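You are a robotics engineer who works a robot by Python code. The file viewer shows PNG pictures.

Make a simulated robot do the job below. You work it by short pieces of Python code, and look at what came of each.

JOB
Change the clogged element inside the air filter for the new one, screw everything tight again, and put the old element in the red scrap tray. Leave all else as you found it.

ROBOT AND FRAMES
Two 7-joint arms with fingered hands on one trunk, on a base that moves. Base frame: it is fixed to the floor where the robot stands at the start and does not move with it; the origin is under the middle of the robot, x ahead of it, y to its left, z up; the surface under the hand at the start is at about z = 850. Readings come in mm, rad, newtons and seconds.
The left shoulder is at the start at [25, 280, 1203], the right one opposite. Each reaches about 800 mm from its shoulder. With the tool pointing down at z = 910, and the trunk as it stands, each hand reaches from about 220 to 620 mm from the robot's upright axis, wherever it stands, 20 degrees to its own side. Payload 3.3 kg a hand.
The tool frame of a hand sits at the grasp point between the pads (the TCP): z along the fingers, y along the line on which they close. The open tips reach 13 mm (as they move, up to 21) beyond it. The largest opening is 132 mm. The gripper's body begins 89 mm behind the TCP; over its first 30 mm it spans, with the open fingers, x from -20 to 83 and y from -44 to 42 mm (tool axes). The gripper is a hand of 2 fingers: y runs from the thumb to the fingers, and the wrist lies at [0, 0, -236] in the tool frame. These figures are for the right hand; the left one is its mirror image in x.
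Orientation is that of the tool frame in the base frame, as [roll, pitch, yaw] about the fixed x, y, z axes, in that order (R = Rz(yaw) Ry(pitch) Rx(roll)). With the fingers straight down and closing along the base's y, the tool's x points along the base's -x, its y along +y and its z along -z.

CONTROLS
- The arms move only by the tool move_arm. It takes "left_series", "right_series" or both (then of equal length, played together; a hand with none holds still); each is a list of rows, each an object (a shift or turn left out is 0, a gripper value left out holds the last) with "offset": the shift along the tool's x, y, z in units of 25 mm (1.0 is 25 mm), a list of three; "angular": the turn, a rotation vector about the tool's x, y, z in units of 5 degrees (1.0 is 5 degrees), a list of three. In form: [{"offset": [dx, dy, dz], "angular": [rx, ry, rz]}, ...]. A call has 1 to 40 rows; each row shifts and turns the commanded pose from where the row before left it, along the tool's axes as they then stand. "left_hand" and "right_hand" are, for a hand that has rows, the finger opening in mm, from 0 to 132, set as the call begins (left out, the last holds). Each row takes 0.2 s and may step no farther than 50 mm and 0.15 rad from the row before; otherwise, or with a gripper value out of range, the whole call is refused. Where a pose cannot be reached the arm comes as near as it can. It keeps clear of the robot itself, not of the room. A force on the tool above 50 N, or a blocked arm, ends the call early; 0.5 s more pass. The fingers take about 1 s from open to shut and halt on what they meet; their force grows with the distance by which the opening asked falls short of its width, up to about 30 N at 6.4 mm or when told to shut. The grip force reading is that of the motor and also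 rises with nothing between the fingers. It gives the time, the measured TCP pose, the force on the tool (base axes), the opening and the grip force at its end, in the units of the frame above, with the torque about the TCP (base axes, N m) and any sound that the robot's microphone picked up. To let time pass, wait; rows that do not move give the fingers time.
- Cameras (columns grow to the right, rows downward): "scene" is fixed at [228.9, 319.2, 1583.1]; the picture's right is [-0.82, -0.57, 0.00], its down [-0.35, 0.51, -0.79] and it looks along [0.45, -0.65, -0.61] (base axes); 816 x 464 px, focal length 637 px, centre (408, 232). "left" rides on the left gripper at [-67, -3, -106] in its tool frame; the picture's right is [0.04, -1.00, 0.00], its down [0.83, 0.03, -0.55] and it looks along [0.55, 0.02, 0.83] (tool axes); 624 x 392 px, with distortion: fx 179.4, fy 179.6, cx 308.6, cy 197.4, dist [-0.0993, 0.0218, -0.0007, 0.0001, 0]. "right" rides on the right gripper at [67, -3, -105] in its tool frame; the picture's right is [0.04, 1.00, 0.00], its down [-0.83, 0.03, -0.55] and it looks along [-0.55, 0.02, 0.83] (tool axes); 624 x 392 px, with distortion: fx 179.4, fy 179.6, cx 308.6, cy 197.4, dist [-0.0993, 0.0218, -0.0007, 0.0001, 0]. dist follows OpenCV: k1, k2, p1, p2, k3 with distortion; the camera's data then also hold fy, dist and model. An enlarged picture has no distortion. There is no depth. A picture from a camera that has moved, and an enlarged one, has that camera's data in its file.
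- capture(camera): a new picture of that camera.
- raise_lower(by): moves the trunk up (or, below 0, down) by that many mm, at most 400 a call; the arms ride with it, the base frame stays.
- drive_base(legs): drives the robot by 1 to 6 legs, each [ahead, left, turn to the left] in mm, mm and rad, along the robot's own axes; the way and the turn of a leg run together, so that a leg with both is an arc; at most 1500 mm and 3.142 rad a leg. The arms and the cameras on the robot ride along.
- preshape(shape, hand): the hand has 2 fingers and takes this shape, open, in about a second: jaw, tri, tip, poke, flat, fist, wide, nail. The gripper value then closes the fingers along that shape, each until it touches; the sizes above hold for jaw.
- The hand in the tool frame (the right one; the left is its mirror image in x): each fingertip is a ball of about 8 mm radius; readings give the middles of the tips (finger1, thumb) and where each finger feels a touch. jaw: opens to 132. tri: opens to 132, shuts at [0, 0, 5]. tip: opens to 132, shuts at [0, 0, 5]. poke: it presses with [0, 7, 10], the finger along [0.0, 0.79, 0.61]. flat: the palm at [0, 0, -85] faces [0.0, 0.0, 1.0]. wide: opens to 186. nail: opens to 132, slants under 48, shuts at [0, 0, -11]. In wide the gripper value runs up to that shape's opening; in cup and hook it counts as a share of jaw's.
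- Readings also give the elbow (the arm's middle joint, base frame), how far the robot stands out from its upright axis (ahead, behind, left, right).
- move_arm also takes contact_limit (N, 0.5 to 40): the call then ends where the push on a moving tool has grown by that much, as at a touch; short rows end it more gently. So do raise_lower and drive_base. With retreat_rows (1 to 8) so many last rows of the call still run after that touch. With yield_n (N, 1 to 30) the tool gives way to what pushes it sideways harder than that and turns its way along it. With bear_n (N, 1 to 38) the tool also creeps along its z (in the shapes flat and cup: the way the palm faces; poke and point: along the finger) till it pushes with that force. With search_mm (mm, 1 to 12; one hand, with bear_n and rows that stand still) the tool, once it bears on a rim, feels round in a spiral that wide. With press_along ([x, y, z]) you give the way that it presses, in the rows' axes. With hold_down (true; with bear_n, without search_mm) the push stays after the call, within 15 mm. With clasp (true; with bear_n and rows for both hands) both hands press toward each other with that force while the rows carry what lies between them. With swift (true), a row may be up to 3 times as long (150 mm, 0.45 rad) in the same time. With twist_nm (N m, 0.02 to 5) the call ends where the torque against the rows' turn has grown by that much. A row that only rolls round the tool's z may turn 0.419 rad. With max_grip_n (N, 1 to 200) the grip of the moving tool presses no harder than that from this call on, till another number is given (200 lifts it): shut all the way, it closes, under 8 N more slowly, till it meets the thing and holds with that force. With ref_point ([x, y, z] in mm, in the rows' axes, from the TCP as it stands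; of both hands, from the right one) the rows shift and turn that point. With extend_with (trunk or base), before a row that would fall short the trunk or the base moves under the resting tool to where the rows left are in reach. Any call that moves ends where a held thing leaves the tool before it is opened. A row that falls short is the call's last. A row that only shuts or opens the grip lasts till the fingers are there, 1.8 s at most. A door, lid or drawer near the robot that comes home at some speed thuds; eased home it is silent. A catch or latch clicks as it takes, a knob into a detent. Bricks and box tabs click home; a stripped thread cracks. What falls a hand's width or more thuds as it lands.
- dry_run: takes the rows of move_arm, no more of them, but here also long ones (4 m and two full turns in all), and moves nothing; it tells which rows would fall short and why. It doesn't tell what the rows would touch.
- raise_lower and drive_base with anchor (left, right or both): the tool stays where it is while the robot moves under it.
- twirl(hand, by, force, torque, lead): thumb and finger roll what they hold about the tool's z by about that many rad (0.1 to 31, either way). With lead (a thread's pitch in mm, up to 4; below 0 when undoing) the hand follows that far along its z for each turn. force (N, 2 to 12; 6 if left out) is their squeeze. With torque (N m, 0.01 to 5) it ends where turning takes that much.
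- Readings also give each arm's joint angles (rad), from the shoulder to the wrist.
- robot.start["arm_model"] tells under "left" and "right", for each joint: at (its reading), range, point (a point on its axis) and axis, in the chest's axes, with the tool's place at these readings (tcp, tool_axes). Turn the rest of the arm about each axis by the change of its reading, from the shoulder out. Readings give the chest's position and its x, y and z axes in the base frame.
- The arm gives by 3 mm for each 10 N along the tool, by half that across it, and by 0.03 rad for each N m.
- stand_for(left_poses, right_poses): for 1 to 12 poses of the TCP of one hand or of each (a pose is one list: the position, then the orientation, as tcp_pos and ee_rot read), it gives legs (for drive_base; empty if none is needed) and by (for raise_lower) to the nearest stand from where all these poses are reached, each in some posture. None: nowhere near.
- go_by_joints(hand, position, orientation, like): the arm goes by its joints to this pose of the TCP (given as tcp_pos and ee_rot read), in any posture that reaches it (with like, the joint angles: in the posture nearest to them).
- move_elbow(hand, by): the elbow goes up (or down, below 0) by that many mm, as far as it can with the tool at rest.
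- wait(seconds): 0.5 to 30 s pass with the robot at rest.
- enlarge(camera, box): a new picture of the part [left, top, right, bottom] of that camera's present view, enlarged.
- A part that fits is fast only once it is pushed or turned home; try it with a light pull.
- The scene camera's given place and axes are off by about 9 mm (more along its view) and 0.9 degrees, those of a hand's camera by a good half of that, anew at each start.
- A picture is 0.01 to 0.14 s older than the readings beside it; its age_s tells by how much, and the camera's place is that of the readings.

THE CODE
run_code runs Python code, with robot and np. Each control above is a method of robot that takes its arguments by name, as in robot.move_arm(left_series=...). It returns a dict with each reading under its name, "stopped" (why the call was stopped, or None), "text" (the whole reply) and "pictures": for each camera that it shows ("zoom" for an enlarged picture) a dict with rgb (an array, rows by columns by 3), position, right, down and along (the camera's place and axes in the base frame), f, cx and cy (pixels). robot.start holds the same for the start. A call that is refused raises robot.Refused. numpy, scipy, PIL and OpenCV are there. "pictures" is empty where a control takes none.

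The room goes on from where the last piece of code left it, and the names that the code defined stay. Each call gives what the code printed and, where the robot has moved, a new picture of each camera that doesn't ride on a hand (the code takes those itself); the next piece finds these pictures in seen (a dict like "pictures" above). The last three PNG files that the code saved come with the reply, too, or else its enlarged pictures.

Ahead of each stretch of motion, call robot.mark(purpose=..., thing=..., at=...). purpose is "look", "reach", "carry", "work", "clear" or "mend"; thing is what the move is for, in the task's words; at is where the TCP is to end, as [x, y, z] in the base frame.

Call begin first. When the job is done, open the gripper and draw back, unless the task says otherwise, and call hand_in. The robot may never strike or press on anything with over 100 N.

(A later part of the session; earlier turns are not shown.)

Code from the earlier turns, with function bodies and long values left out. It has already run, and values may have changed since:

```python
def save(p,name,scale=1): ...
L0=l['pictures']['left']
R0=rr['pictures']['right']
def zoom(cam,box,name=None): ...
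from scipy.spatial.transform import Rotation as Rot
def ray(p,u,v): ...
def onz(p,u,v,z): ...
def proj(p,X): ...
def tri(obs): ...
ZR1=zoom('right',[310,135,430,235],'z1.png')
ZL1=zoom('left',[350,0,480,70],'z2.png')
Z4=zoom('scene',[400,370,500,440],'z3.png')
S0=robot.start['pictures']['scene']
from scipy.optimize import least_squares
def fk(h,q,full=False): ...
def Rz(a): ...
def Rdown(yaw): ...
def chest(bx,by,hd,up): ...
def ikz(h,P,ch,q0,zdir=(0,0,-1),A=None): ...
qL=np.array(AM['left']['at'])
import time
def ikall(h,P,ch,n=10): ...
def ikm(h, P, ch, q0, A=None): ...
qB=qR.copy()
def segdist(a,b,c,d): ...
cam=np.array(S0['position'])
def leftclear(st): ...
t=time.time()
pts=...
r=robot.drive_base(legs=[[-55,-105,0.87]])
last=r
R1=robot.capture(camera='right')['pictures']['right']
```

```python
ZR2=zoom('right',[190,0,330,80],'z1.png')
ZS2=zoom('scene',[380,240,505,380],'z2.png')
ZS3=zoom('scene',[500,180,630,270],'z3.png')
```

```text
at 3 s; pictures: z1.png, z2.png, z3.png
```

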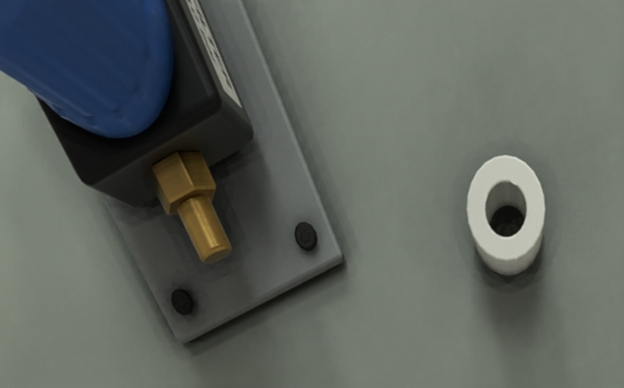

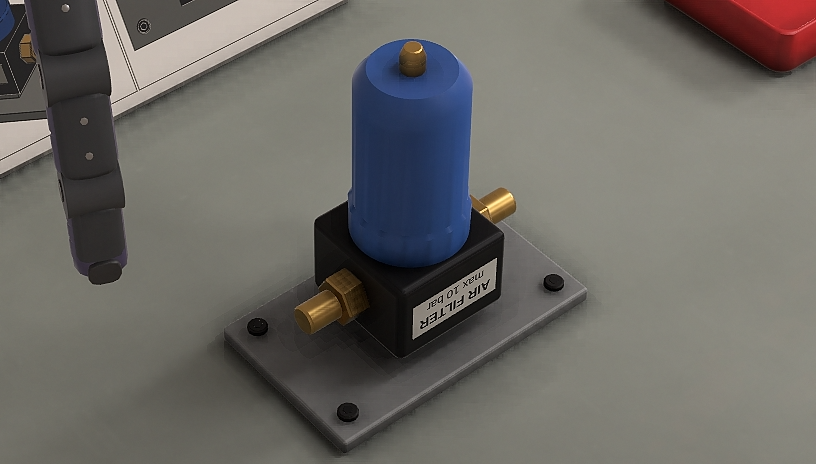

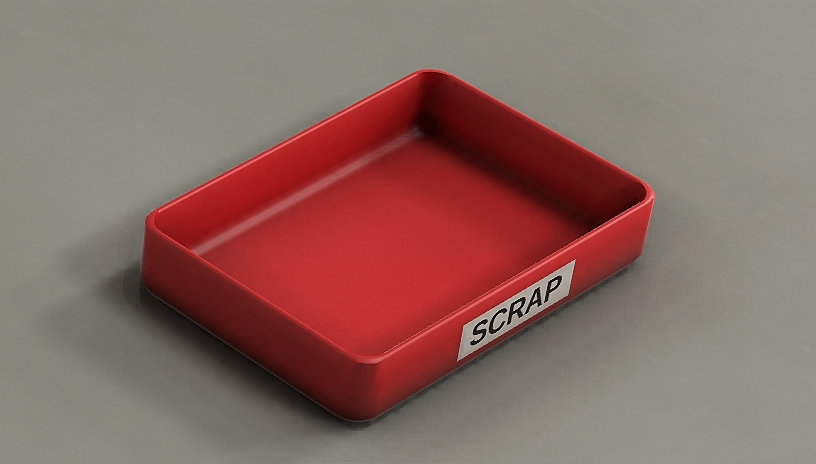

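```python
print('elem',tri([(ZR1,476,90),(ZL1,134,195),(ZR2,506,209)]),tri([(ZR1,476,90),(ZR2,506,209)]))
print('screw NL',tri([(ZR1,342,171),(ZR2,306,236)]))
for nm,uv in dict(NL=(347,410),FL=(257,325),NR=(554,280)).items(): print(nm,onz(ZS2,*uv,860))
print('R: NL',onz(ZR2,306,236,860),'FL',onz(ZR2,182,301,860),'NR',onz(ZR1,180,117,860),'FR',onz(ZR1,142,196,860),'NL',onz(ZR1,342,171,860))
print('nip',onz(ZR1,303,324,1010),onz(ZS2,413,47,1010))
def pose(r=None):
    r=r or last
    return np.array(r['right_tcp_pos'],float),Rot.from_euler('xyz',r['right_ee_rot']).as_matrix()
def yaw_of(R): return np.arctan2(R[1,0],R[0,0])
def rows_from(P0,R0_,poses):
    rows=[];P,R=P0,R0_
    for Pn,Rn in poses:
        rows.append({'offset':(R.T@(Pn-P)/25).tolist(),'angular':(np.degrees(Rot.from_matrix(R.T@Rn).as_rotvec())/5).tolist()})
        P,R=Pn,Rn
    return rows
def path(way,dyaw=0,step=35,astep=0.14,start=None,yspan=(0,1),n=None,ease=True):
    """smooth path through waypoints, ending upright, turned by dyaw about base z"""
    P0,Rs=start or pose()
    W=np.vstack([P0]+[np.array(w,float) for w in way])
    # round the corners
    for _ in range(3):
        if len(W)>2:
            N=[W[0]]
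            for i in range(1,len(W)-1):
                a=W[i-1]-W[i];b=W[i+1]-W[i];la=np.linalg.norm(a);lb=np.linalg.norm(b)
                N+= [W[i]+a/la*min(.25*la,15),W[i]+b/lb*min(.25*lb,15)]
            W=np.vstack(N+[W[-1]])
    s=np.r_[0,np.cumsum(np.linalg.norm(np.diff(W,axis=0),axis=1))]
    if n is None: n=int(max(np.ceil(s[-1]/step*1.25),np.ceil(abs(dyaw)/astep/(yspan[1]-yspan[0])),1))
    y0=yaw_of(Rs); E=Rdown(y0).T@Rs; e=Rot.from_matrix(E).as_rotvec()
    out=[]
    for i in range(1,n+1):
        t=i/n; u=(.5*t+.5*(3*t*t-2*t**3)) if ease else t
        Pn=np.array([np.interp(u*s[-1],s,W[:,k]) for k in range(3)]) if s[-1]>0 else W[-1]
        w=np.clip((t-yspan[0])/(yspan[1]-yspan[0]),0,1)
        out.append((Pn,Rdown(y0+dyaw*w)@Rot.from_rotvec(e*(1-t)).as_matrix()))
    return rows_from(P0,Rs,out)
def show(r):
    P,R=pose(r)
    print('t',r['time'],'stop:',r['stopped'],'| P',P,'rot',np.round(r['right_ee_rot'],3).tolist(),'F',r['right_force'],'T',r['right_ft_torque'],'open',r['right_opening'],'g',r['right_gripper_force'],'tips',r['right_fingertips'],'q',r['right_joint angles'])
    known=('time','left_','right_tcp','right_ee','right_force','right_ft','right_opening','right_gripper_force','right_shape','right_fingertips','right_joint','right_elbow','trunk travel','robot x','stands out','chest')
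    ex=[l for l in r['text'].splitlines() if not l.startswith(known)]
    if ex: print('   >>',' / '.join(ex))
def mv(rows,**kw):
    global last
    last=robot.move_arm(right_series=rows,**kw); show(last); return last
def chnow(): return np.array(last['chest position']),np.array(last['chest axes']).T
qn=np.array(last['right_joint angles']); y0=yaw_of(pose()[1])
for dy in (0,-.5,-1):
    print(dy,ikm('right',[583,-270,1050],chnow(),qn,Rdown(y0+dy))[0],ikm('right',[583,-270,965],chnow(),qn,Rdown(y0+dy))[0])
rows=path([[583,-270,1060]],dyaw=-0.5)
print(len(rows)); print(robot.dry_run(right_series=rows)['text'])
```

```text
elem (array([ 499.95, -148.46,  884.71]), [1.0, 0.3, 1.2]) (array([ 499.92, -148.73,  885.21]), [1.1, 1.1])
screw NL (array([ 574.31, -200.74,  853.1 ]), [1.0, 1.0])
NL [ 559.55 -201.9   860.  ]
FL [ 621.28 -220.39  860.  ]
NR [ 522.78 -322.75  860.  ]
R: NL [ 574.5  -199.44  860.  ] FL [ 636.49 -218.31  860.  ] NR [ 534.18 -322.84  860.  ] FR [ 595.6 -342.3  860. ] NL [ 569.96 -203.69  860.  ]
nip [ 584.91 -272.06 1010.  ] [ 576.89 -274.63 1010.  ]
0 [2.46 0.13 1.83 1.88 0.9  0.7  1.  ] [2.29 0.22 1.95 1.93 0.83 0.45 0.95]
-0.5 [2.46 0.13 1.83 1.88 0.9  0.7  1.5 ] [2.29 0.22 1.95 1.93 0.83 0.45 1.45]
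-1 [2.46 0.13 1.83 1.88 0.9  0.7  2.  ] [2.29 0.22 1.95 1.93 0.83 0.45 1.95]
10
every row is in reach
right fingertips at the last pose, as now bent (base frame): [[553.0, -202.0, 1057.0], [608.0, -339.0, 1057.0]]
at 3 s; pictures: scene
```

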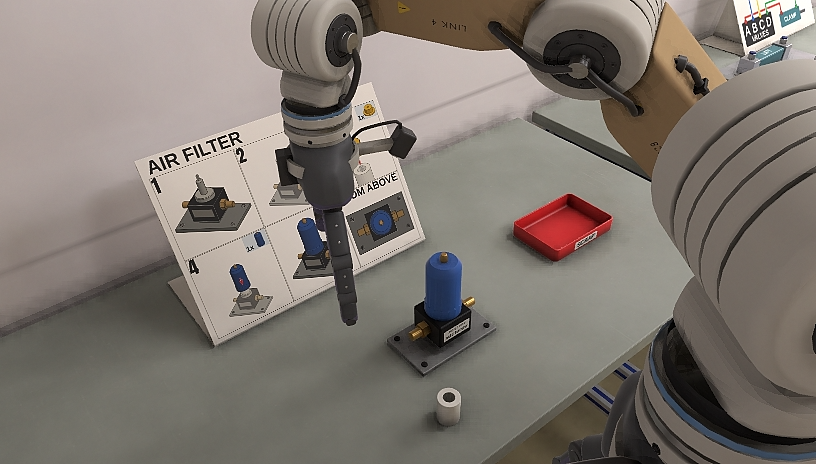

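```python
robot.mark(purpose='reach',thing='bowl of the air filter',at=[585,-271,970])
mv(path([[583,-230,1090],[585,-271,1045]],dyaw=-1.0),right_hand=85)
R2=robot.capture(camera='right')['pictures']['right']; save(R2,'r.png',2)
u,v=proj(R2,[585,-271,980])[0]
ZR3=zoom('right',[int(u-70),int(v-55),int(u+70),int(v+55)],'z1.png')
print(last['chest position'],last['right_elbow'])
```

```text
t 5.7 stop: None | P [ 583.6 -271.6 1048.3] rot [3.138, 0.002, 3.026] F [0.2, 0.0, -1.2] T [0.01, 0.03, 0.01] open 82.8 g 0.1 tips [[0.2, 49.7, 5.0], [-0.8, -51.3, 5.6]] q [2.389, 0.112, 1.742, 1.885, 1.03, 0.656, 2.021]
   >> right joints allow a turn about the tool's z of: [1.047, -5.061]
[1.0, -109.4, 1203.9] [400.6, -156.8, 1404.5]
at 6 s; pictures: scene, r.png, z1.png
```

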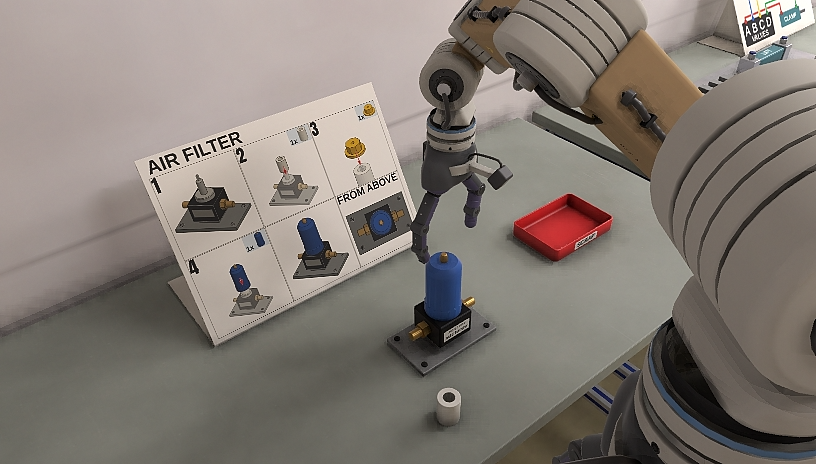

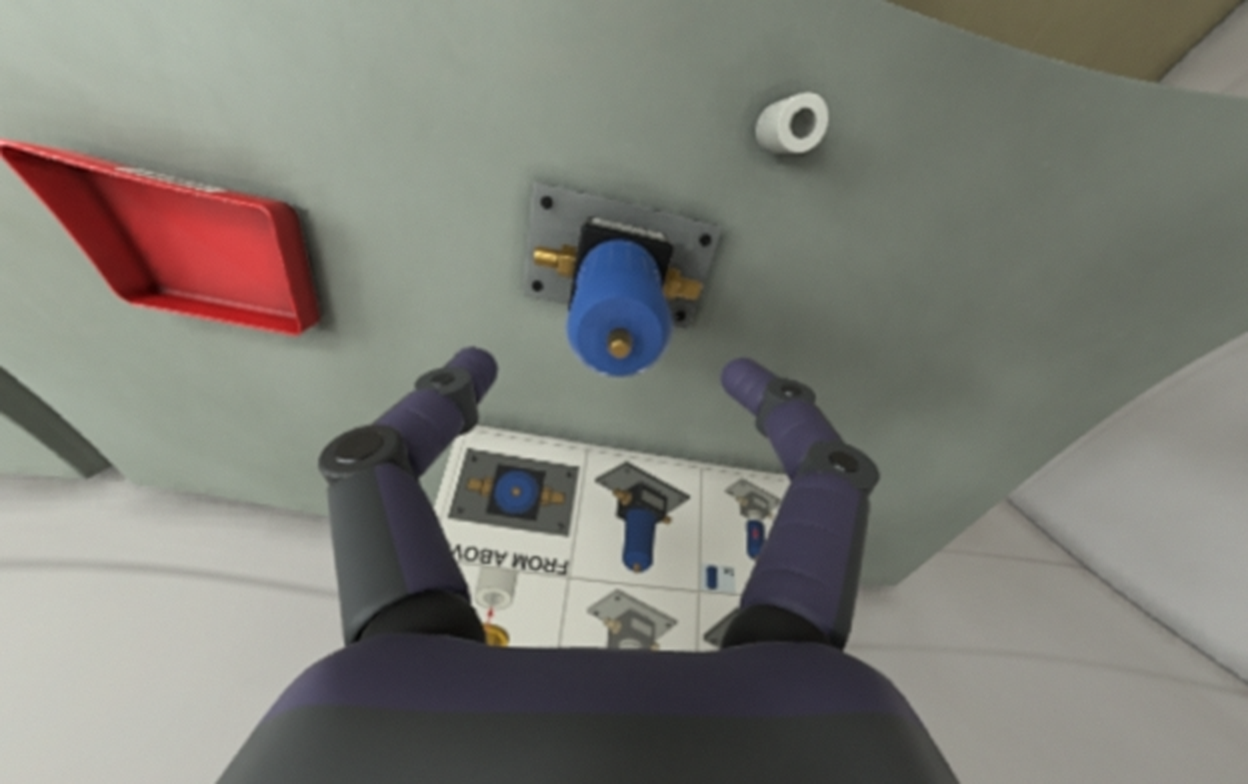

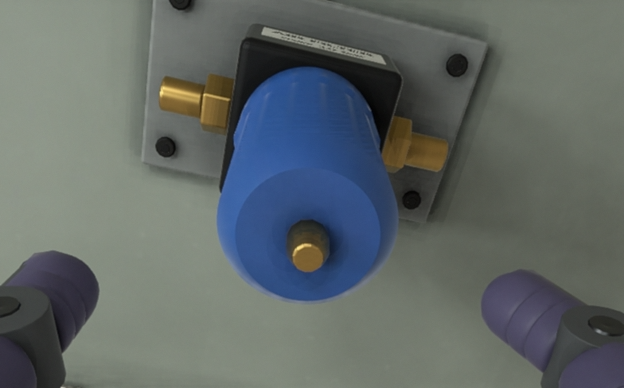

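```python
ZR4=zoom('right',[255,80,375,195],'z1.png')
ZR5=zoom('right',[350,30,450,95],'z2.png')
save(ZR3,'z3.png',2)
```

```text
at 6 s; pictures: z1.png, z2.png, z3.png
```

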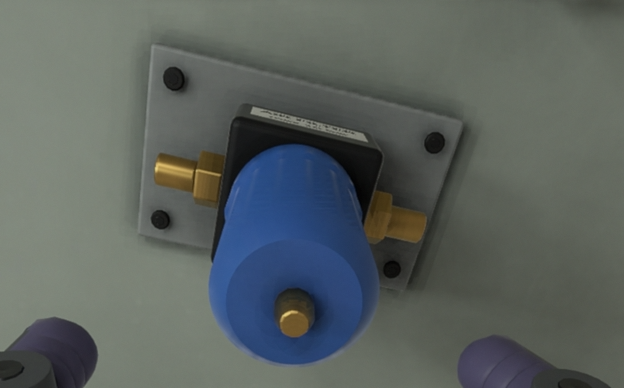

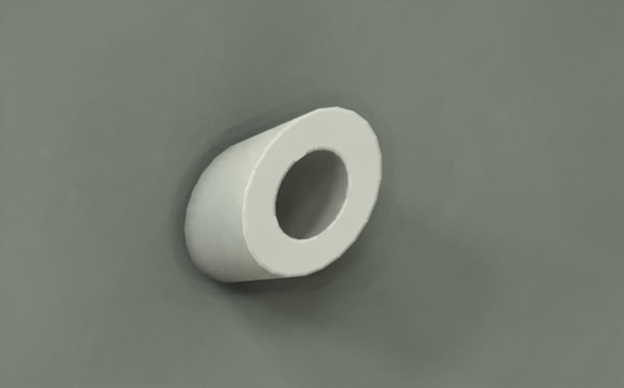

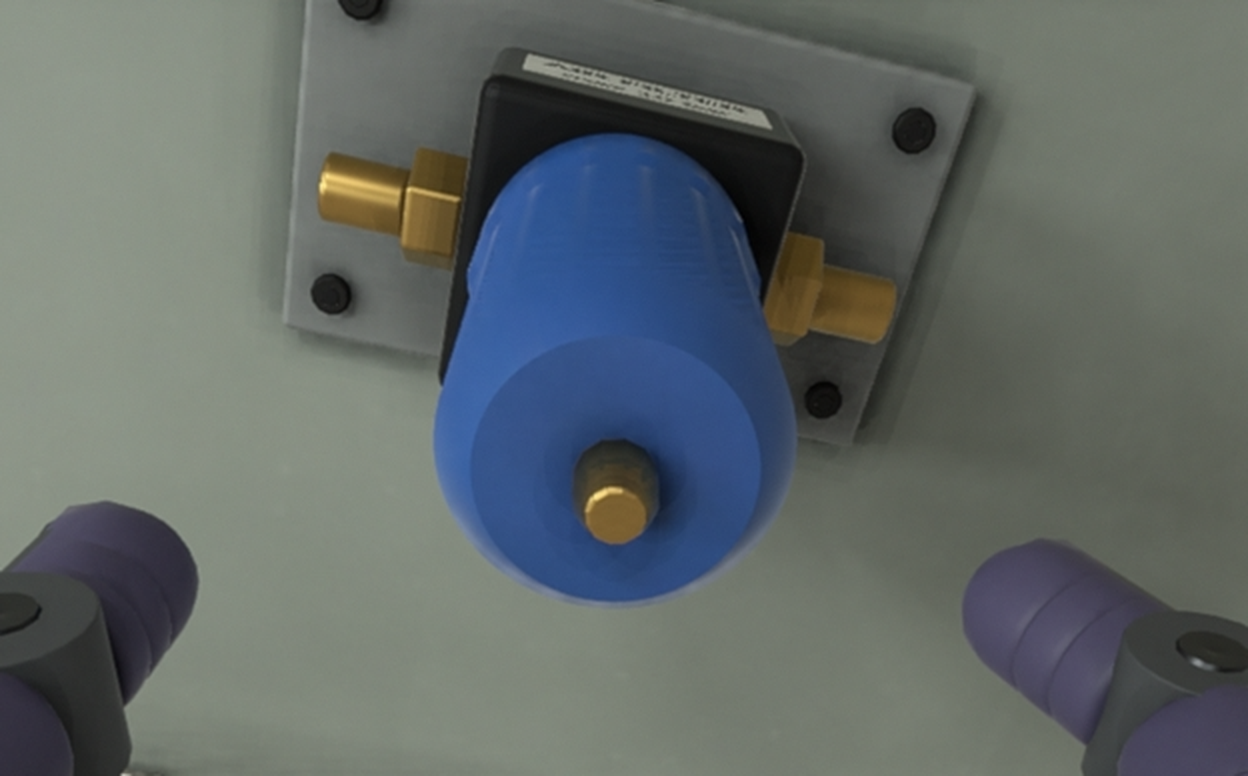

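```python
def corr(p,d):
    M=np.array([p['right'],p['down'],p['along']],float).T
    M2=M@Rot.from_rotvec(d[3:]).as_matrix()
    q=dict(p); q['position']=np.array(p['position'])+M@d[:3]; q['right'],q['down'],q['along']=M2.T
    return q
OBS=[ # cam, pic, name,u,v, sigma mm-ish weight
('r',ZR1,'E',476,90,.5),('r',ZR1,'N',303,325,.5),('r',ZR1,'NL',342,171,.5),('r',ZR1,'NR',180,117,.5),('r',ZR1,'FR',142,197,.5),
('r',ZR2,'E',506,209,1),('r',ZR2,'NL',305,235,1),('r',ZR2,'FL',181,301,1),
('r',ZR4,'NL',434.5,142.5,1),('r',ZR4,'NR',173,78.5,1),('r',ZR4,'FR',160,219.5,1),('r',ZR4,'FL',392,269.5,1),('r',ZR4,'N',294,323.5,1),('r',ZR5,'E',312.5,193.5,1),
('r',ZR3,'T',308,234.5,1),('r',ZR3,'N',307.7,258,1),
('s',ZS2,'NL',347,410,1),('s',ZS2,'FL',257,325,1),('s',ZS2,'NR',554,280,1),('s',ZS2,'N',413,47,1),('s',Z4,'E',401,181,1),('s',ZS2,'T',412.5,66,.5),
('l',ZL1,'E',134,195,.5),('l',ZL1,'NR',513,78,.5)]
PT=dict(E=[500,-148,885],N=[585,-271,1010],T=[585,-271,1000],NL=[572,-201,856],NR=[535,-322,856],FR=[596,-342,856],FL=[636,-219,856])
extra=[]
def BA():
    global D,PT
    names=list(PT); 
    def un(x): return {c:x[6*i:6*i+6] for i,c in enumerate('rsl')},{n:x[18+3*i:21+3*i] for i,n in enumerate(names)}
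    def f(x):
        D,X=un(x); e=[]
        for c,p,n,u,v,w in OBS:
            q=corr(p,D[c]); o,d=ray(q,u,v); dv=X[n]-o; e+=list((dv-d*(dv@d))*w/.4)
        for c,s in (('r',.55),('s',1),('l',.55)): e+=list(D[c][:3]/(5*s))+list(D[c][3:]/(.009*s))
        zs=[X[k][2] for k in ('NL','NR','FR','FL')]; e+=list((np.array(zs)-np.mean(zs))/.05)
        ctr=np.mean([X[k][:2] for k in ('NL','NR','FR','FL')],0); e+=list((X['N'][:2]-ctr)/.2)+list((X['N'][:2]-X['T'][:2])/.1)
        for g in extra: e+=list(g(D,X))
        return np.array(e)
    x0=np.r_[np.zeros(18),np.concatenate([PT[n] for n in names])]
    s=least_squares(f,x0,x_scale='jac'); D,X=un(s.x); cov=np.linalg.inv(s.jac.T@s.jac); sd=un(np.sqrt(np.diag(cov)))[1]
    PT={n:X[n] for n in names}
    for c in D: print(c,D[c][:3],np.degrees(D[c][3:]))
    for n in names: print(n,X[n],sd[n])
    print('res',np.round(np.linalg.norm(s.fun[:3*len(OBS)].reshape(-1,3),axis=1)*.4,1))
BA()
```

```text
r [ 2.42 -1.3  -1.55] [-0.24 -0.21  0.14]
s [-1.03  0.09  0.15] [ 0.15 -0.58  0.57]
l [ 0.78 -0.3   0.43] [-0.03 -0.03  0.02]
E [ 499.01 -148.05  887.54] [0.73 0.58 2.74]
N [ 586.39 -270.5  1011.17] [0.98 0.87 2.44]
T [ 586.37 -270.5   998.99] [0.99 0.88 2.54]
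NL [ 573.26 -200.53  855.71] [0.93 0.74 2.79]
NR [ 536.34 -321.34  855.71] [0.88 0.96 2.79]
FR [ 599.52 -340.45  855.71] [1.08 1.07 2.79]
FL [ 636.16 -219.71  855.71] [1.11 0.85 2.79]
res [0.  0.4 0.1 0.3 0.1 0.2 0.1 0.1 0.1 0.1 0.1 0.1 0.3 0.2 0.5 0.5 0.2 0.1
 0.2 0.3 0.1 0.5 0.1 0.1]
at 6 s; pictures: none, as the robot has not moved
```

```python
AX=np.array([586.4,-270.5])
mv(path([[*AX,960]],dyaw=-0.85,step=22),right_hand=80)
Rp=robot.capture(camera='right')['pictures']['right']; save(Rp,'r.png',2)
ZR6=zoom('right',[240,95,380,205],'z1.png')
ZS=zoom('scene',[380,215,505,345],'z2.png')
```

```text
t 7.5 stop: None | P [ 587.2 -269.9  956.7] rot [-3.141, -0.002, 2.164] F [-0.5, 0.5, -0.2] T [-0.01, -0.04, -0.01] open 79.5 g 0.1 tips [[-0.8, 47.9, 5.4], [-0.6, -47.0, 5.6]] q [2.285, 0.222, 1.965, 1.939, 0.815, 0.438, 2.801]
   >> right joints allow a turn about the tool's z of: [0.175, -5.934]
at 7 s; pictures: scene, r.png, z1.png, z2.png
```

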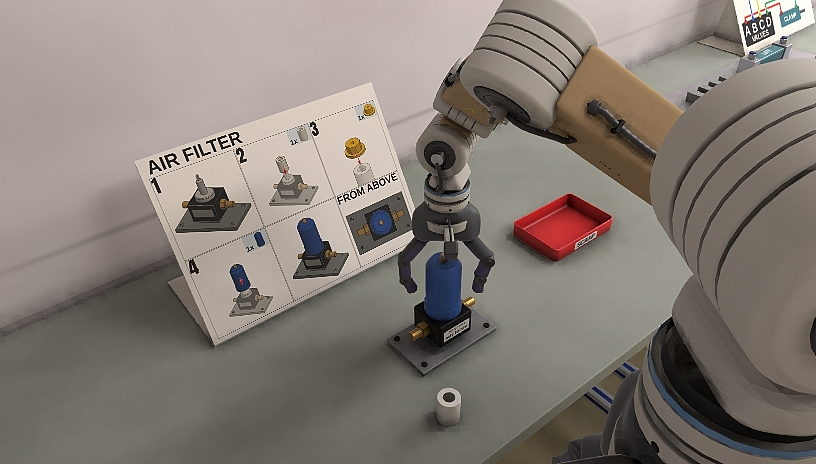

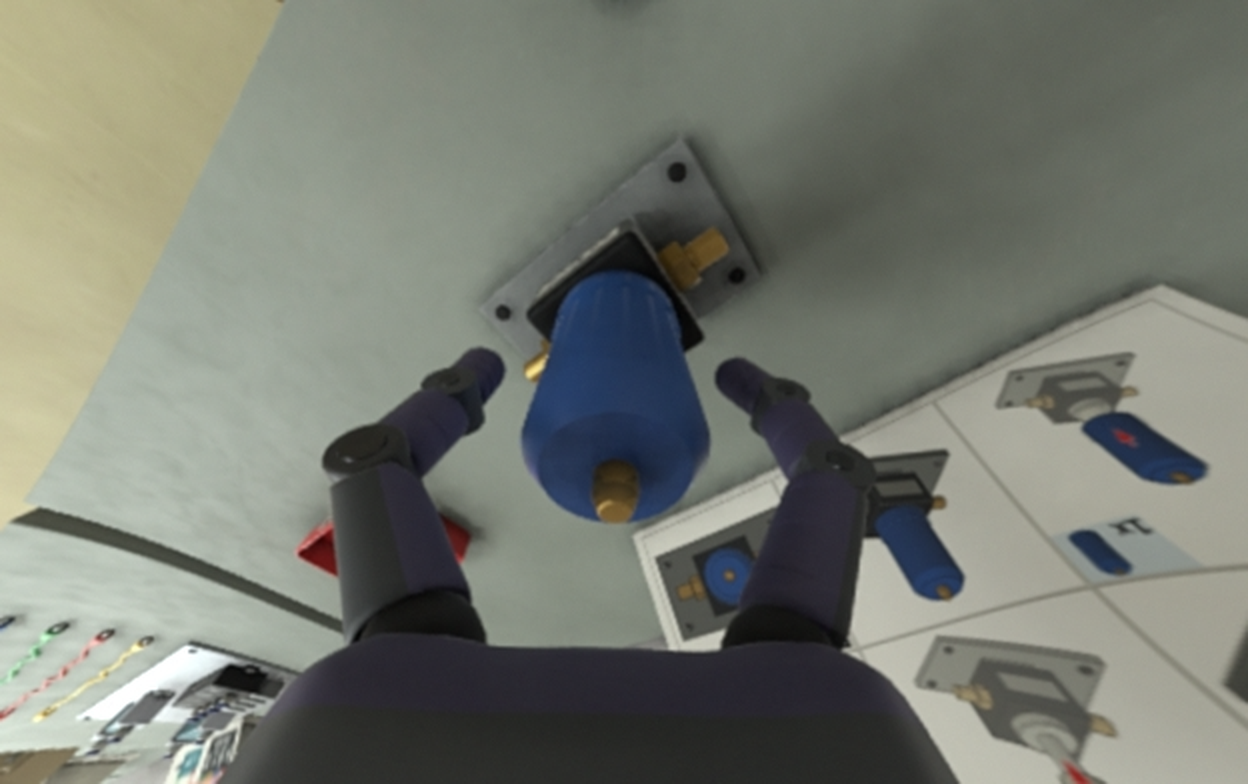

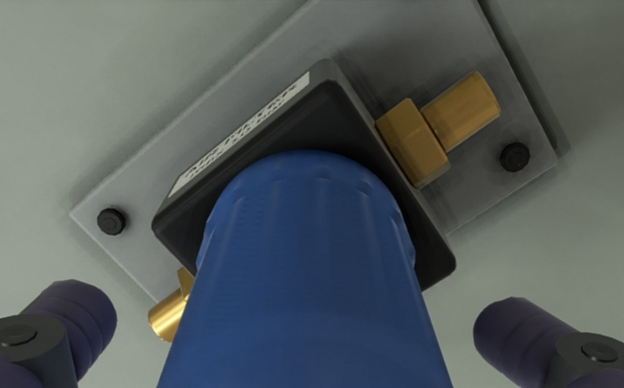

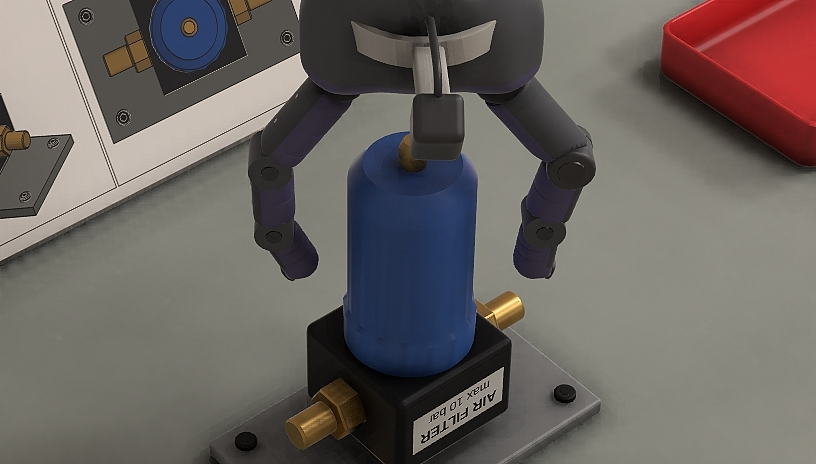

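```python
c=robot.capture(camera='right'); print(c['text'])
ZR7=zoom('right',[225,55,400,185],'z1.png')
ZR8=zoom('right',[270,205,350,275],'z2.png')
print(R2['position'],ZR3['position'],Rp['position'])
```

```text
taken
[ 516.8 -268.7 1153.6] [ 516.8 -268.7 1153.6] [ 545.8 -217.5 1064.1]
at 7 s; pictures: z1.png, z2.png
```

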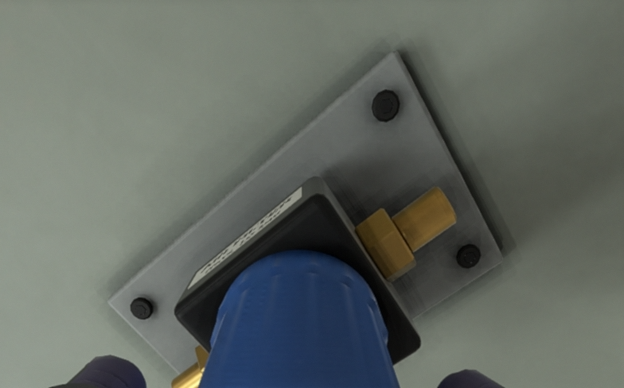

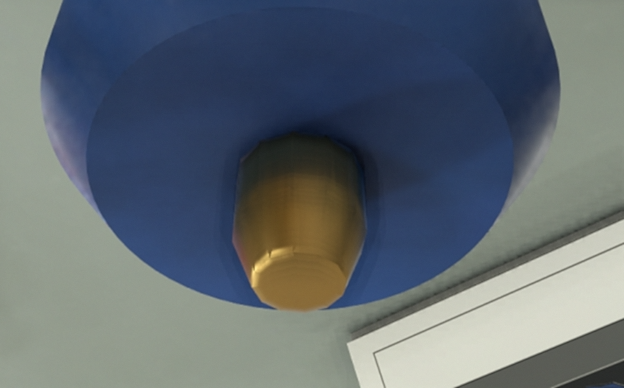

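```python
def camM(p): return np.array([p['right'],p['down'],p['along']],float).T
_Ps,_Rs=pose(robot.start)
MT=_Rs.T@camM(R0); mt=_Rs.T@(R0['position']-_Ps); print(MT,mt)
def tcp_of(p):
    R=camM(p)@np.linalg.inv(MT); R=Rot.from_matrix(R).as_matrix(); return np.array(p['position'])-R@mt,R
def now():
    return tcp_of(robot.capture(camera='right')['pictures']['right'])
P,R=now(); print(P,Rot.from_matrix(R).as_euler('xyz').round(4).tolist()); print(tcp_of(R2)[0],tcp_of(R1)[0])
OBS+=[('r',ZR7,'NL',386,104.5,1),('r',ZR7,'FL',468.5,256,1),('r',ZR7,'NR',140.5,308.5,1),('r',ZR8,'N',299.5,282,1)]
BA()
```

```text
[[ 0.04 -0.83 -0.55]
 [ 1.    0.03  0.02]
 [-0.   -0.55  0.83]] [  67.81   -3.68 -105.27]
[ 586.53 -271.49  958.65] [-3.1405, -0.0026, 2.1644]
[ 584.52 -272.77 1048.29] [ 575.22  -37.46 1168.07]
r [ 3.   -0.83 -0.58] [-0.22 -0.2   0.02]
s [-1.3  -0.59 -2.35] [ 0.1  -0.63  0.53]
l [ 0.31 -0.42  0.38] [-0.01 -0.04 -0.02]
E [ 499.52 -147.52  886.47] [0.35 0.36 2.43]
N [ 587.16 -269.98 1011.08] [0.34 0.37 2.29]
T [ 587.14 -269.98  998.73] [0.36 0.38 2.4 ]
NL [ 573.88 -199.82  854.84] [0.34 0.36 2.4 ]
NR [ 537.02 -321.01  854.84] [0.37 0.44 2.4 ]
FR [ 600.54 -340.07  854.84] [0.51 0.52 2.4 ]
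FL [ 637.   -219.01  854.84] [0.41 0.41 2.4 ]
res [0.1 0.7 0.1 0.4 0.  0.2 0.2 0.2 0.4 0.4 0.  0.3 0.2 0.1 0.5 0.4 0.2 0.1
 0.2 0.4 0.1 0.5 0.1 0.1 0.4 0.1 0.3 0.3]
at 7 s; pictures: none, as the robot has not moved
```

```python
mt=np.array([67.3,-3.3,-105.2])
AX=np.array([587.2,-270.0])
P,R=now(); print(P)
still={'offset':[0,0,0],'angular':[0,0,0]}
mv(path([[*AX,P[2]]],start=(P,R),n=1)+[still]*5,right_hand=0)
print(last['text']); print(now()[0])
```

```text
[ 585.94 -271.28  958.72]
t 9.2 stop: None | P [ 586.1 -268.7  957.5] rot [-3.138, -0.002, 2.17] F [0.3, 0.4, 0.0] T [0.03, -0.03, -0.07] open 46.4 g 30.1 tips [[0.2, 30.9, 5.8], [-0.8, -32.1, 4.8]] q [2.283, 0.222, 1.969, 1.932, 0.815, 0.443, 2.805]
   >> right_mean force: [0.0, 0.21, 0.05] / right_touch: [[0.8, 25.9, 5.5], [-1.1, -26.2, 4.5]] / right joints allow a turn about the tool's z of: [0.175, -5.934]
time: 9.2
left_tcp_pos: [213.8, 154.2, 1249.9]
left_ee_rot: [3.136, 0.0, -2.261]
left_force: [-0.5, 0.0, -0.2]
left_mean force: [0.1, -0.18, 0.02]
left_ft_torque: [-0.02, 0.01, -0.01]
left_opening: 132.1
left_gripper_force: 0.0
left_shape: jaw
left_fingertips: [[0.4, 74.2, 5.3], [-0.9, -74.6, 5.5]]
left_joint angles: [2.817, -0.372, -2.436, 1.012, -0.59, 1.637, -1.377]
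left_elbow: [-40.3, 91.5, 1443.7]
right_tcp_pos: [586.1, -268.7, 957.5]
right_ee_rot: [-3.138, -0.002, 2.17]
right_force: [0.3, 0.4, 0.0]
right_mean force: [0.0, 0.21, 0.05]
right_ft_torque: [0.03, -0.03, -0.07]
right_opening: 46.4
right_gripper_force: 30.1
right_shape: jaw
right_fingertips: [[0.2, 30.9, 5.8], [-0.8, -32.1, 4.8]]
right_touch: [[0.8, 25.9, 5.5], [-1.1, -26.2, 4.5]]
right_joint angles: [2.283, 0.222, 1.969, 1.932, 0.815, 0.443, 2.805]
right_elbow: [438.8, -160.9, 1371.5]
right joints allow a turn about the tool's z of: [0.175, -5.934]
trunk travel left (down, up): [-484.0, 277.0]
robot x, y, heading: [-6.9, -116.2, 0.877]
stands out: [439.0, 280.0, 345.0, 605.0]
chest position: [3.0, -109.0, 1203.1]
chest axes: [[0.6378, 0.7697, -0.0267], [-0.77, 0.6381, 0.0023], [0.0188, 0.019, 0.9996]]
[ 587.55 -270.08  957.89]
at 9 s; pictures: scene
```

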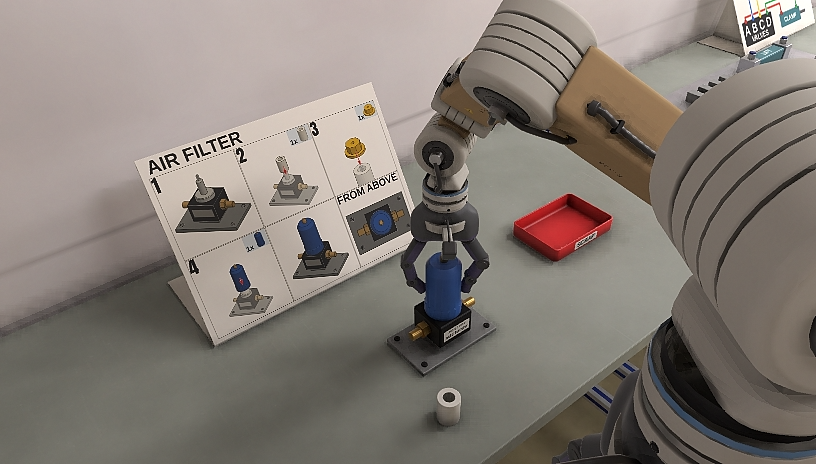

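```python
robot.mark(purpose='work',thing='bowl of the air filter (unscrew)',at=[587,-270,960])
def roll(a,n,dz=0):
    return [{'offset':[0,0,dz/n/25],'angular':[0,0,np.degrees(a/n)/5]}]*n
def brief(r):
    print('t',r['time'],r['stopped'],'P',r['right_tcp_pos'],'yaw',r['right_ee_rot'][2],'F',r['right_force'],'T',r['right_ft_torque'],'o',r['right_opening'],'g',r['right_gripper_force'],'q7',r['right_joint angles'][6],'touch',r.get('right_touch'))
mv(roll(-0.10,2))
```

```text
t 9.9 stop: None | P [ 585.8 -268.8  957.4] rot [-3.141, 0.004, 2.259] F [-0.8, -1.7, -0.8] T [0.02, -0.02, -0.41] open 46.3 g 30.2 tips [[0.2, 30.9, 5.8], [0.0, -30.3, 4.0]] q [2.272, 0.209, 1.96, 1.939, 0.827, 0.433, 2.719]
   >> right_touch: [[0.3, 26.5, 4.8], [-1.2, -25.8, 3.7]] / right joints allow a turn about the tool's z of: [0.349, -5.76]
at 10 s; pictures: scene
```

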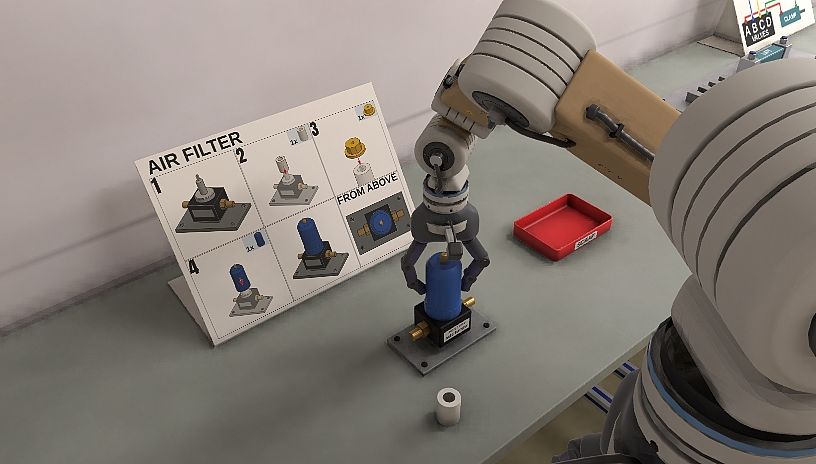

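```python
ZA=zoom('right',[255,110,365,190],'z1.png')
last=robot.move_arm(right_series=roll(-0.25,3)); brief(last)
last=robot.move_arm(right_series=roll(-0.65,3)); brief(last)
ZB=zoom('right',[255,110,365,190],'z2.png')
```

```text
t 10.9 None P [586.0, -268.8, 957.4] yaw 2.512 F [0.2, -1.9, 1.2] T [0.04, -0.04, -0.17] o 46.2 g 30.2 q7 2.478 touch [[-0.1, 27.0, 4.9], [-1.6, -26.0, 3.8]]
t 11.8 None P [586.2, -268.7, 957.7] yaw -3.111 F [1.9, -0.8, -0.7] T [0.05, 0.0, -0.05] o 46.2 g 29.7 q7 1.847 touch [[0.1, 26.7, 5.5], [-1.2, -26.0, 3.8]]
at 12 s; pictures: scene, z1.png, z2.png
```

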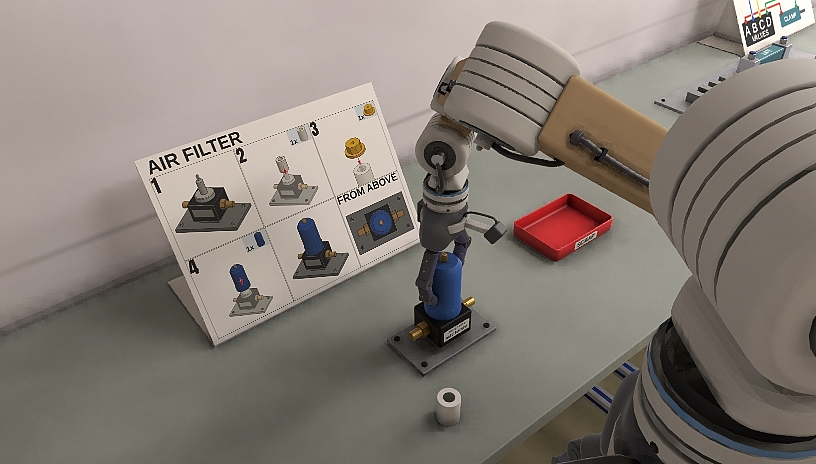

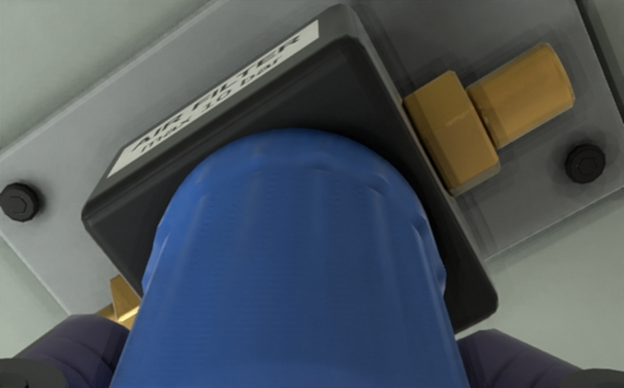

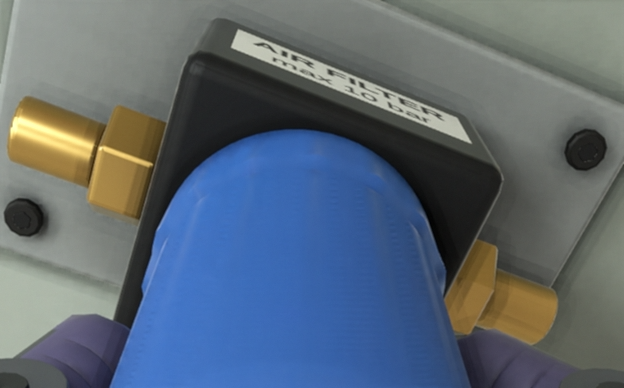

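```python
print(now()[0]); P_seat=now()[0]
try:
    mv(roll(-4.65,13),bear_n=3,press_along=[0,0,-1])
except robot.Refused as e: print('refused',e)
print(now()[0])
ZB=zoom('right',[255,110,365,190],'z1.png')
ZS=zoom('scene',[380,225,505,355],'z2.png')
```

```text
[ 587.53 -268.99  958.09]
t 14.9 stop: None | P [ 586.7 -269.1  960.6] rot [-3.142, 0.002, 1.536] F [-2.5, 1.3, -3.0] T [0.02, -0.04, -0.04] open 46.2 g 30.0 tips [[0.2, 30.9, 5.8], [0.0, -30.3, 4.0]] q [1.861, 0.157, 1.541, 1.852, 1.482, 0.246, -2.681]
   >> right_touch: [[-0.3, 26.6, 5.6], [-0.5, -25.9, 4.1]] / right joints allow a turn about the tool's z of: [5.934, -0.349]
[ 587.47 -270.59  961.25]
at 15 s; pictures: scene, z1.png, z2.png
```

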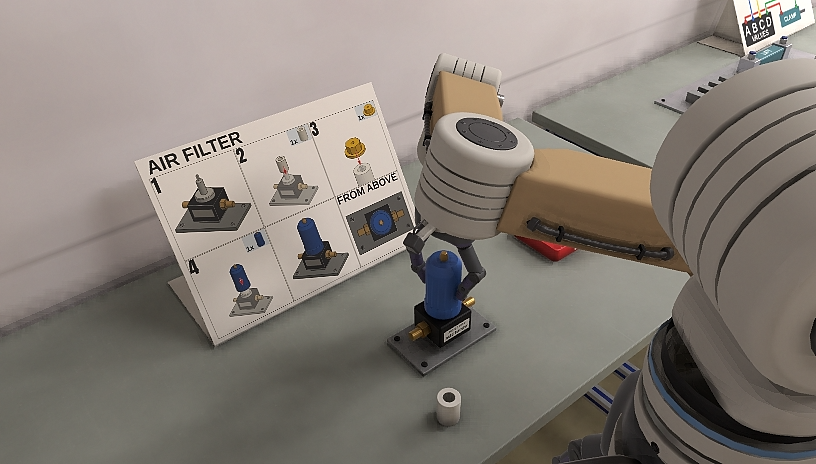

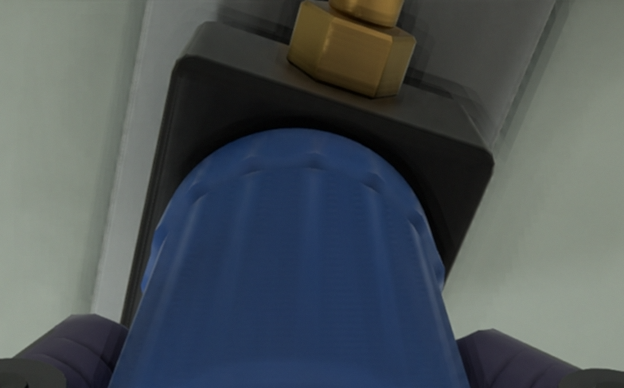

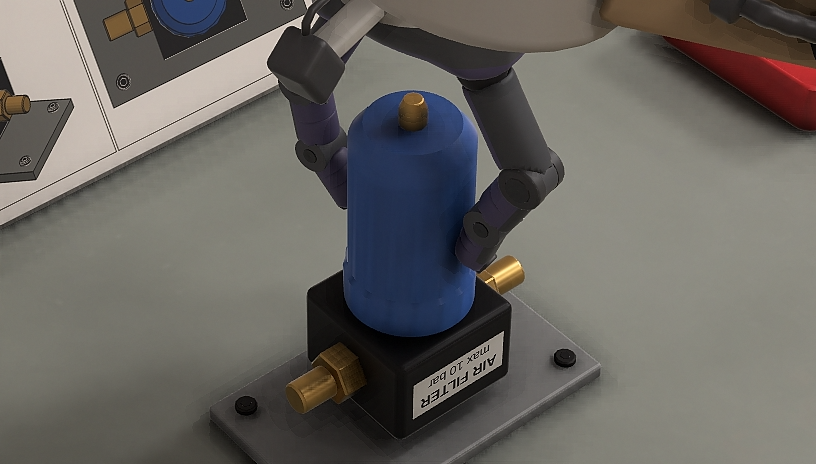

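```python
P1=now()[0]
last=robot.move_arm(right_series=[still,still]+roll(5.5,14),right_hand=66); brief(last); print(now()[0],last['right_joint angles'])
last=robot.move_arm(right_series=[still],right_hand=0); brief(last); print(now()[0])
```

```text
t 20.0 None P [588.1, -268.1, 961.3] yaw 2.318 F [-0.9, 0.4, 0.2] T [-0.03, -0.02, -0.01] o 66.7 g 0.1 q7 2.566 touch None
[ 586.44 -269.04  961.53] [2.466, 0.29, 2.133, 1.957, 0.508, 0.494, 2.566]
t 22.1 None P [585.8, -268.3, 960.8] yaw 2.32 F [-2.3, 0.7, -0.1] T [0.03, -0.02, 0.03] o 46.4 g 30.0 q7 2.562 touch [[-1.2, 27.3, 5.6], [0.9, -25.9, 4.5]]
[ 586.85 -269.14  960.71]
at 22 s; pictures: scene
```

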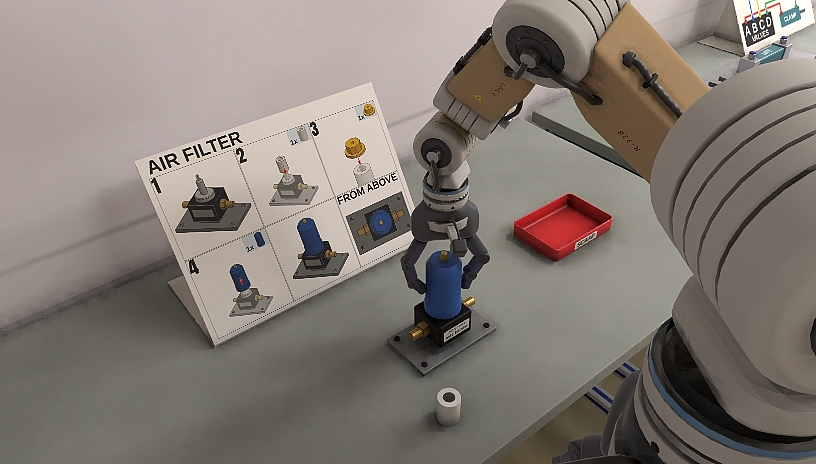

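```python
mv(roll(-5.4,14),bear_n=3,press_along=[0,0,-1])
print(now()[0])
ZB=zoom('right',[255,110,365,190],'z1.png')
ZS=zoom('scene',[380,225,505,355],'z2.png')
```

```text
t 25.3 stop: None | P [ 586.6 -268.5  963.8] rot [-3.14, 0.002, 1.44] F [-2.2, 1.8, -3.6] T [0.03, -0.02, -0.02] open 46.6 g 30.0 tips [[-0.1, 31.5, 4.7], [0.3, -31.7, 3.6]] q [1.92, 0.152, 1.585, 1.862, 1.412, 0.286, -2.597]
   >> right_touch: [[-1.1, 26.0, 4.8], [0.9, -26.3, 3.8]] / right joints allow a turn about the tool's z of: [5.934, -0.349]
[ 587.01 -269.84  964.17]
at 25 s; pictures: scene, z1.png, z2.png
```

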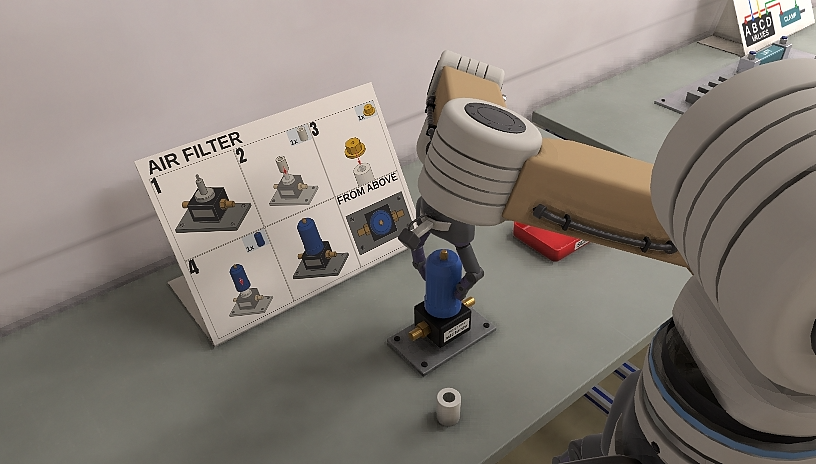

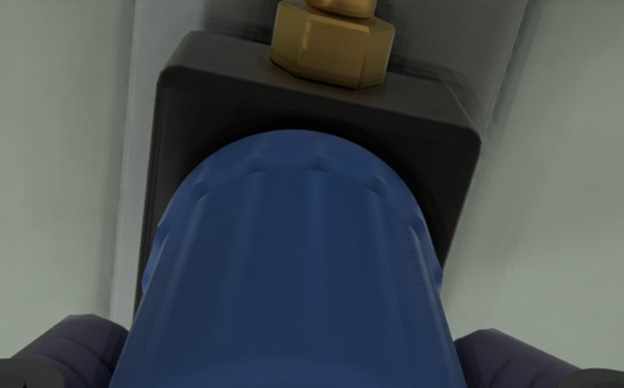

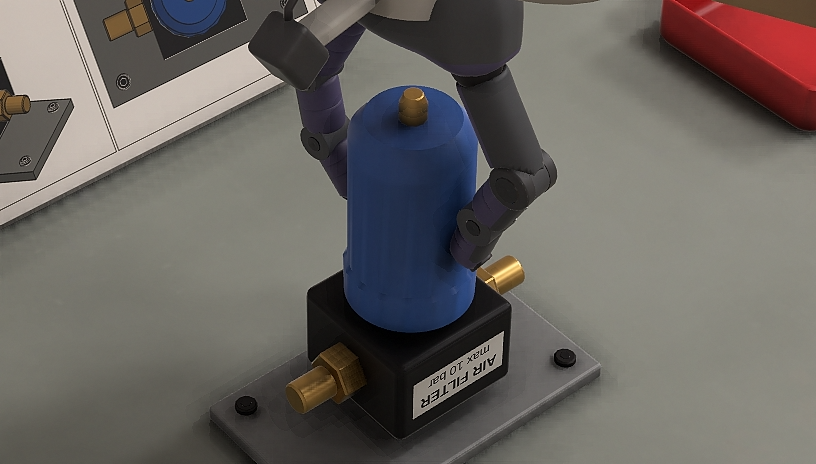

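```python
last=robot.move_arm(right_series=[still,still]+roll(5.4,13),right_hand=66); brief(last); print(now()[0])
last=robot.move_arm(right_series=[still],right_hand=0); brief(last); Pg=now()[0]; print(Pg)
mv(roll(-2.8,7),bear_n=3,press_along=[0,0,-1]); Pn=now()[0]; print(Pn)
turned=11.05+2.8
if Pn[2]-Pg[2]<4 and last['stopped'] is None:
    mv(roll(-2.6,7),bear_n=3,press_along=[0,0,-1]); print(now()[0]); turned+=2.6
ZB=zoom('right',[255,110,365,190],'z1.png')
ZS=zoom('scene',[380,225,505,355],'z2.png')
```

```text
t 30.2 None P [586.6, -268.7, 964.0] yaw 2.321 F [0.2, 0.1, -0.4] T [-0.01, 0.0, 0.0] o 66.6 g 0.2 q7 2.566 touch None
[ 588.01 -269.54  964.35]
t 31.6 None P [586.1, -268.1, 964.3] yaw 2.316 F [-1.0, -1.3, -0.4] T [0.02, -0.03, -0.03] o 48.2 g 30.2 q7 2.571 touch [[1.1, 27.1, 5.6], [-1.1, -26.1, 4.6]]
[ 587.46 -270.19  964.49]
t 33.5 stop: None | P [ 585.  -268.1  965.2] rot [3.14, -0.006, -1.157] F [2.1, 1.1, -0.7] T [-0.03, -0.03, -0.06] open 48.1 g 29.7 tips [[0.3, 32.8, 5.1], [0.1, -31.6, 3.5]] q [2.169, 0.166, 1.822, 1.916, 1.037, 0.414, -0.089]
   >> right_touch: [[1.5, 26.8, 5.0], [-0.6, -26.7, 4.0]] / right joints allow a turn about the tool's z of: [3.316, -2.967]
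[ 587.05 -268.63  966.73]
t 35.4 stop: None | P [ 586.3 -268.4  966.7] rot [-3.138, 0.003, 1.441] F [-1.1, -1.6, -3.3] T [-0.02, 0.0, -0.09] open 48.1 g 29.9 tips [[0.3, 32.8, 5.1], [0.1, -31.6, 3.5]] q [1.927, 0.148, 1.576, 1.864, 1.417, 0.297, -2.595]
   >> right_touch: [[1.0, 26.4, 4.9], [-0.6, -26.0, 3.8]] / right joints allow a turn about the tool's z of: [5.934, -0.349]
[ 586.68 -269.55  967.87]
at 35 s; pictures: scene, z1.png, z2.png
```

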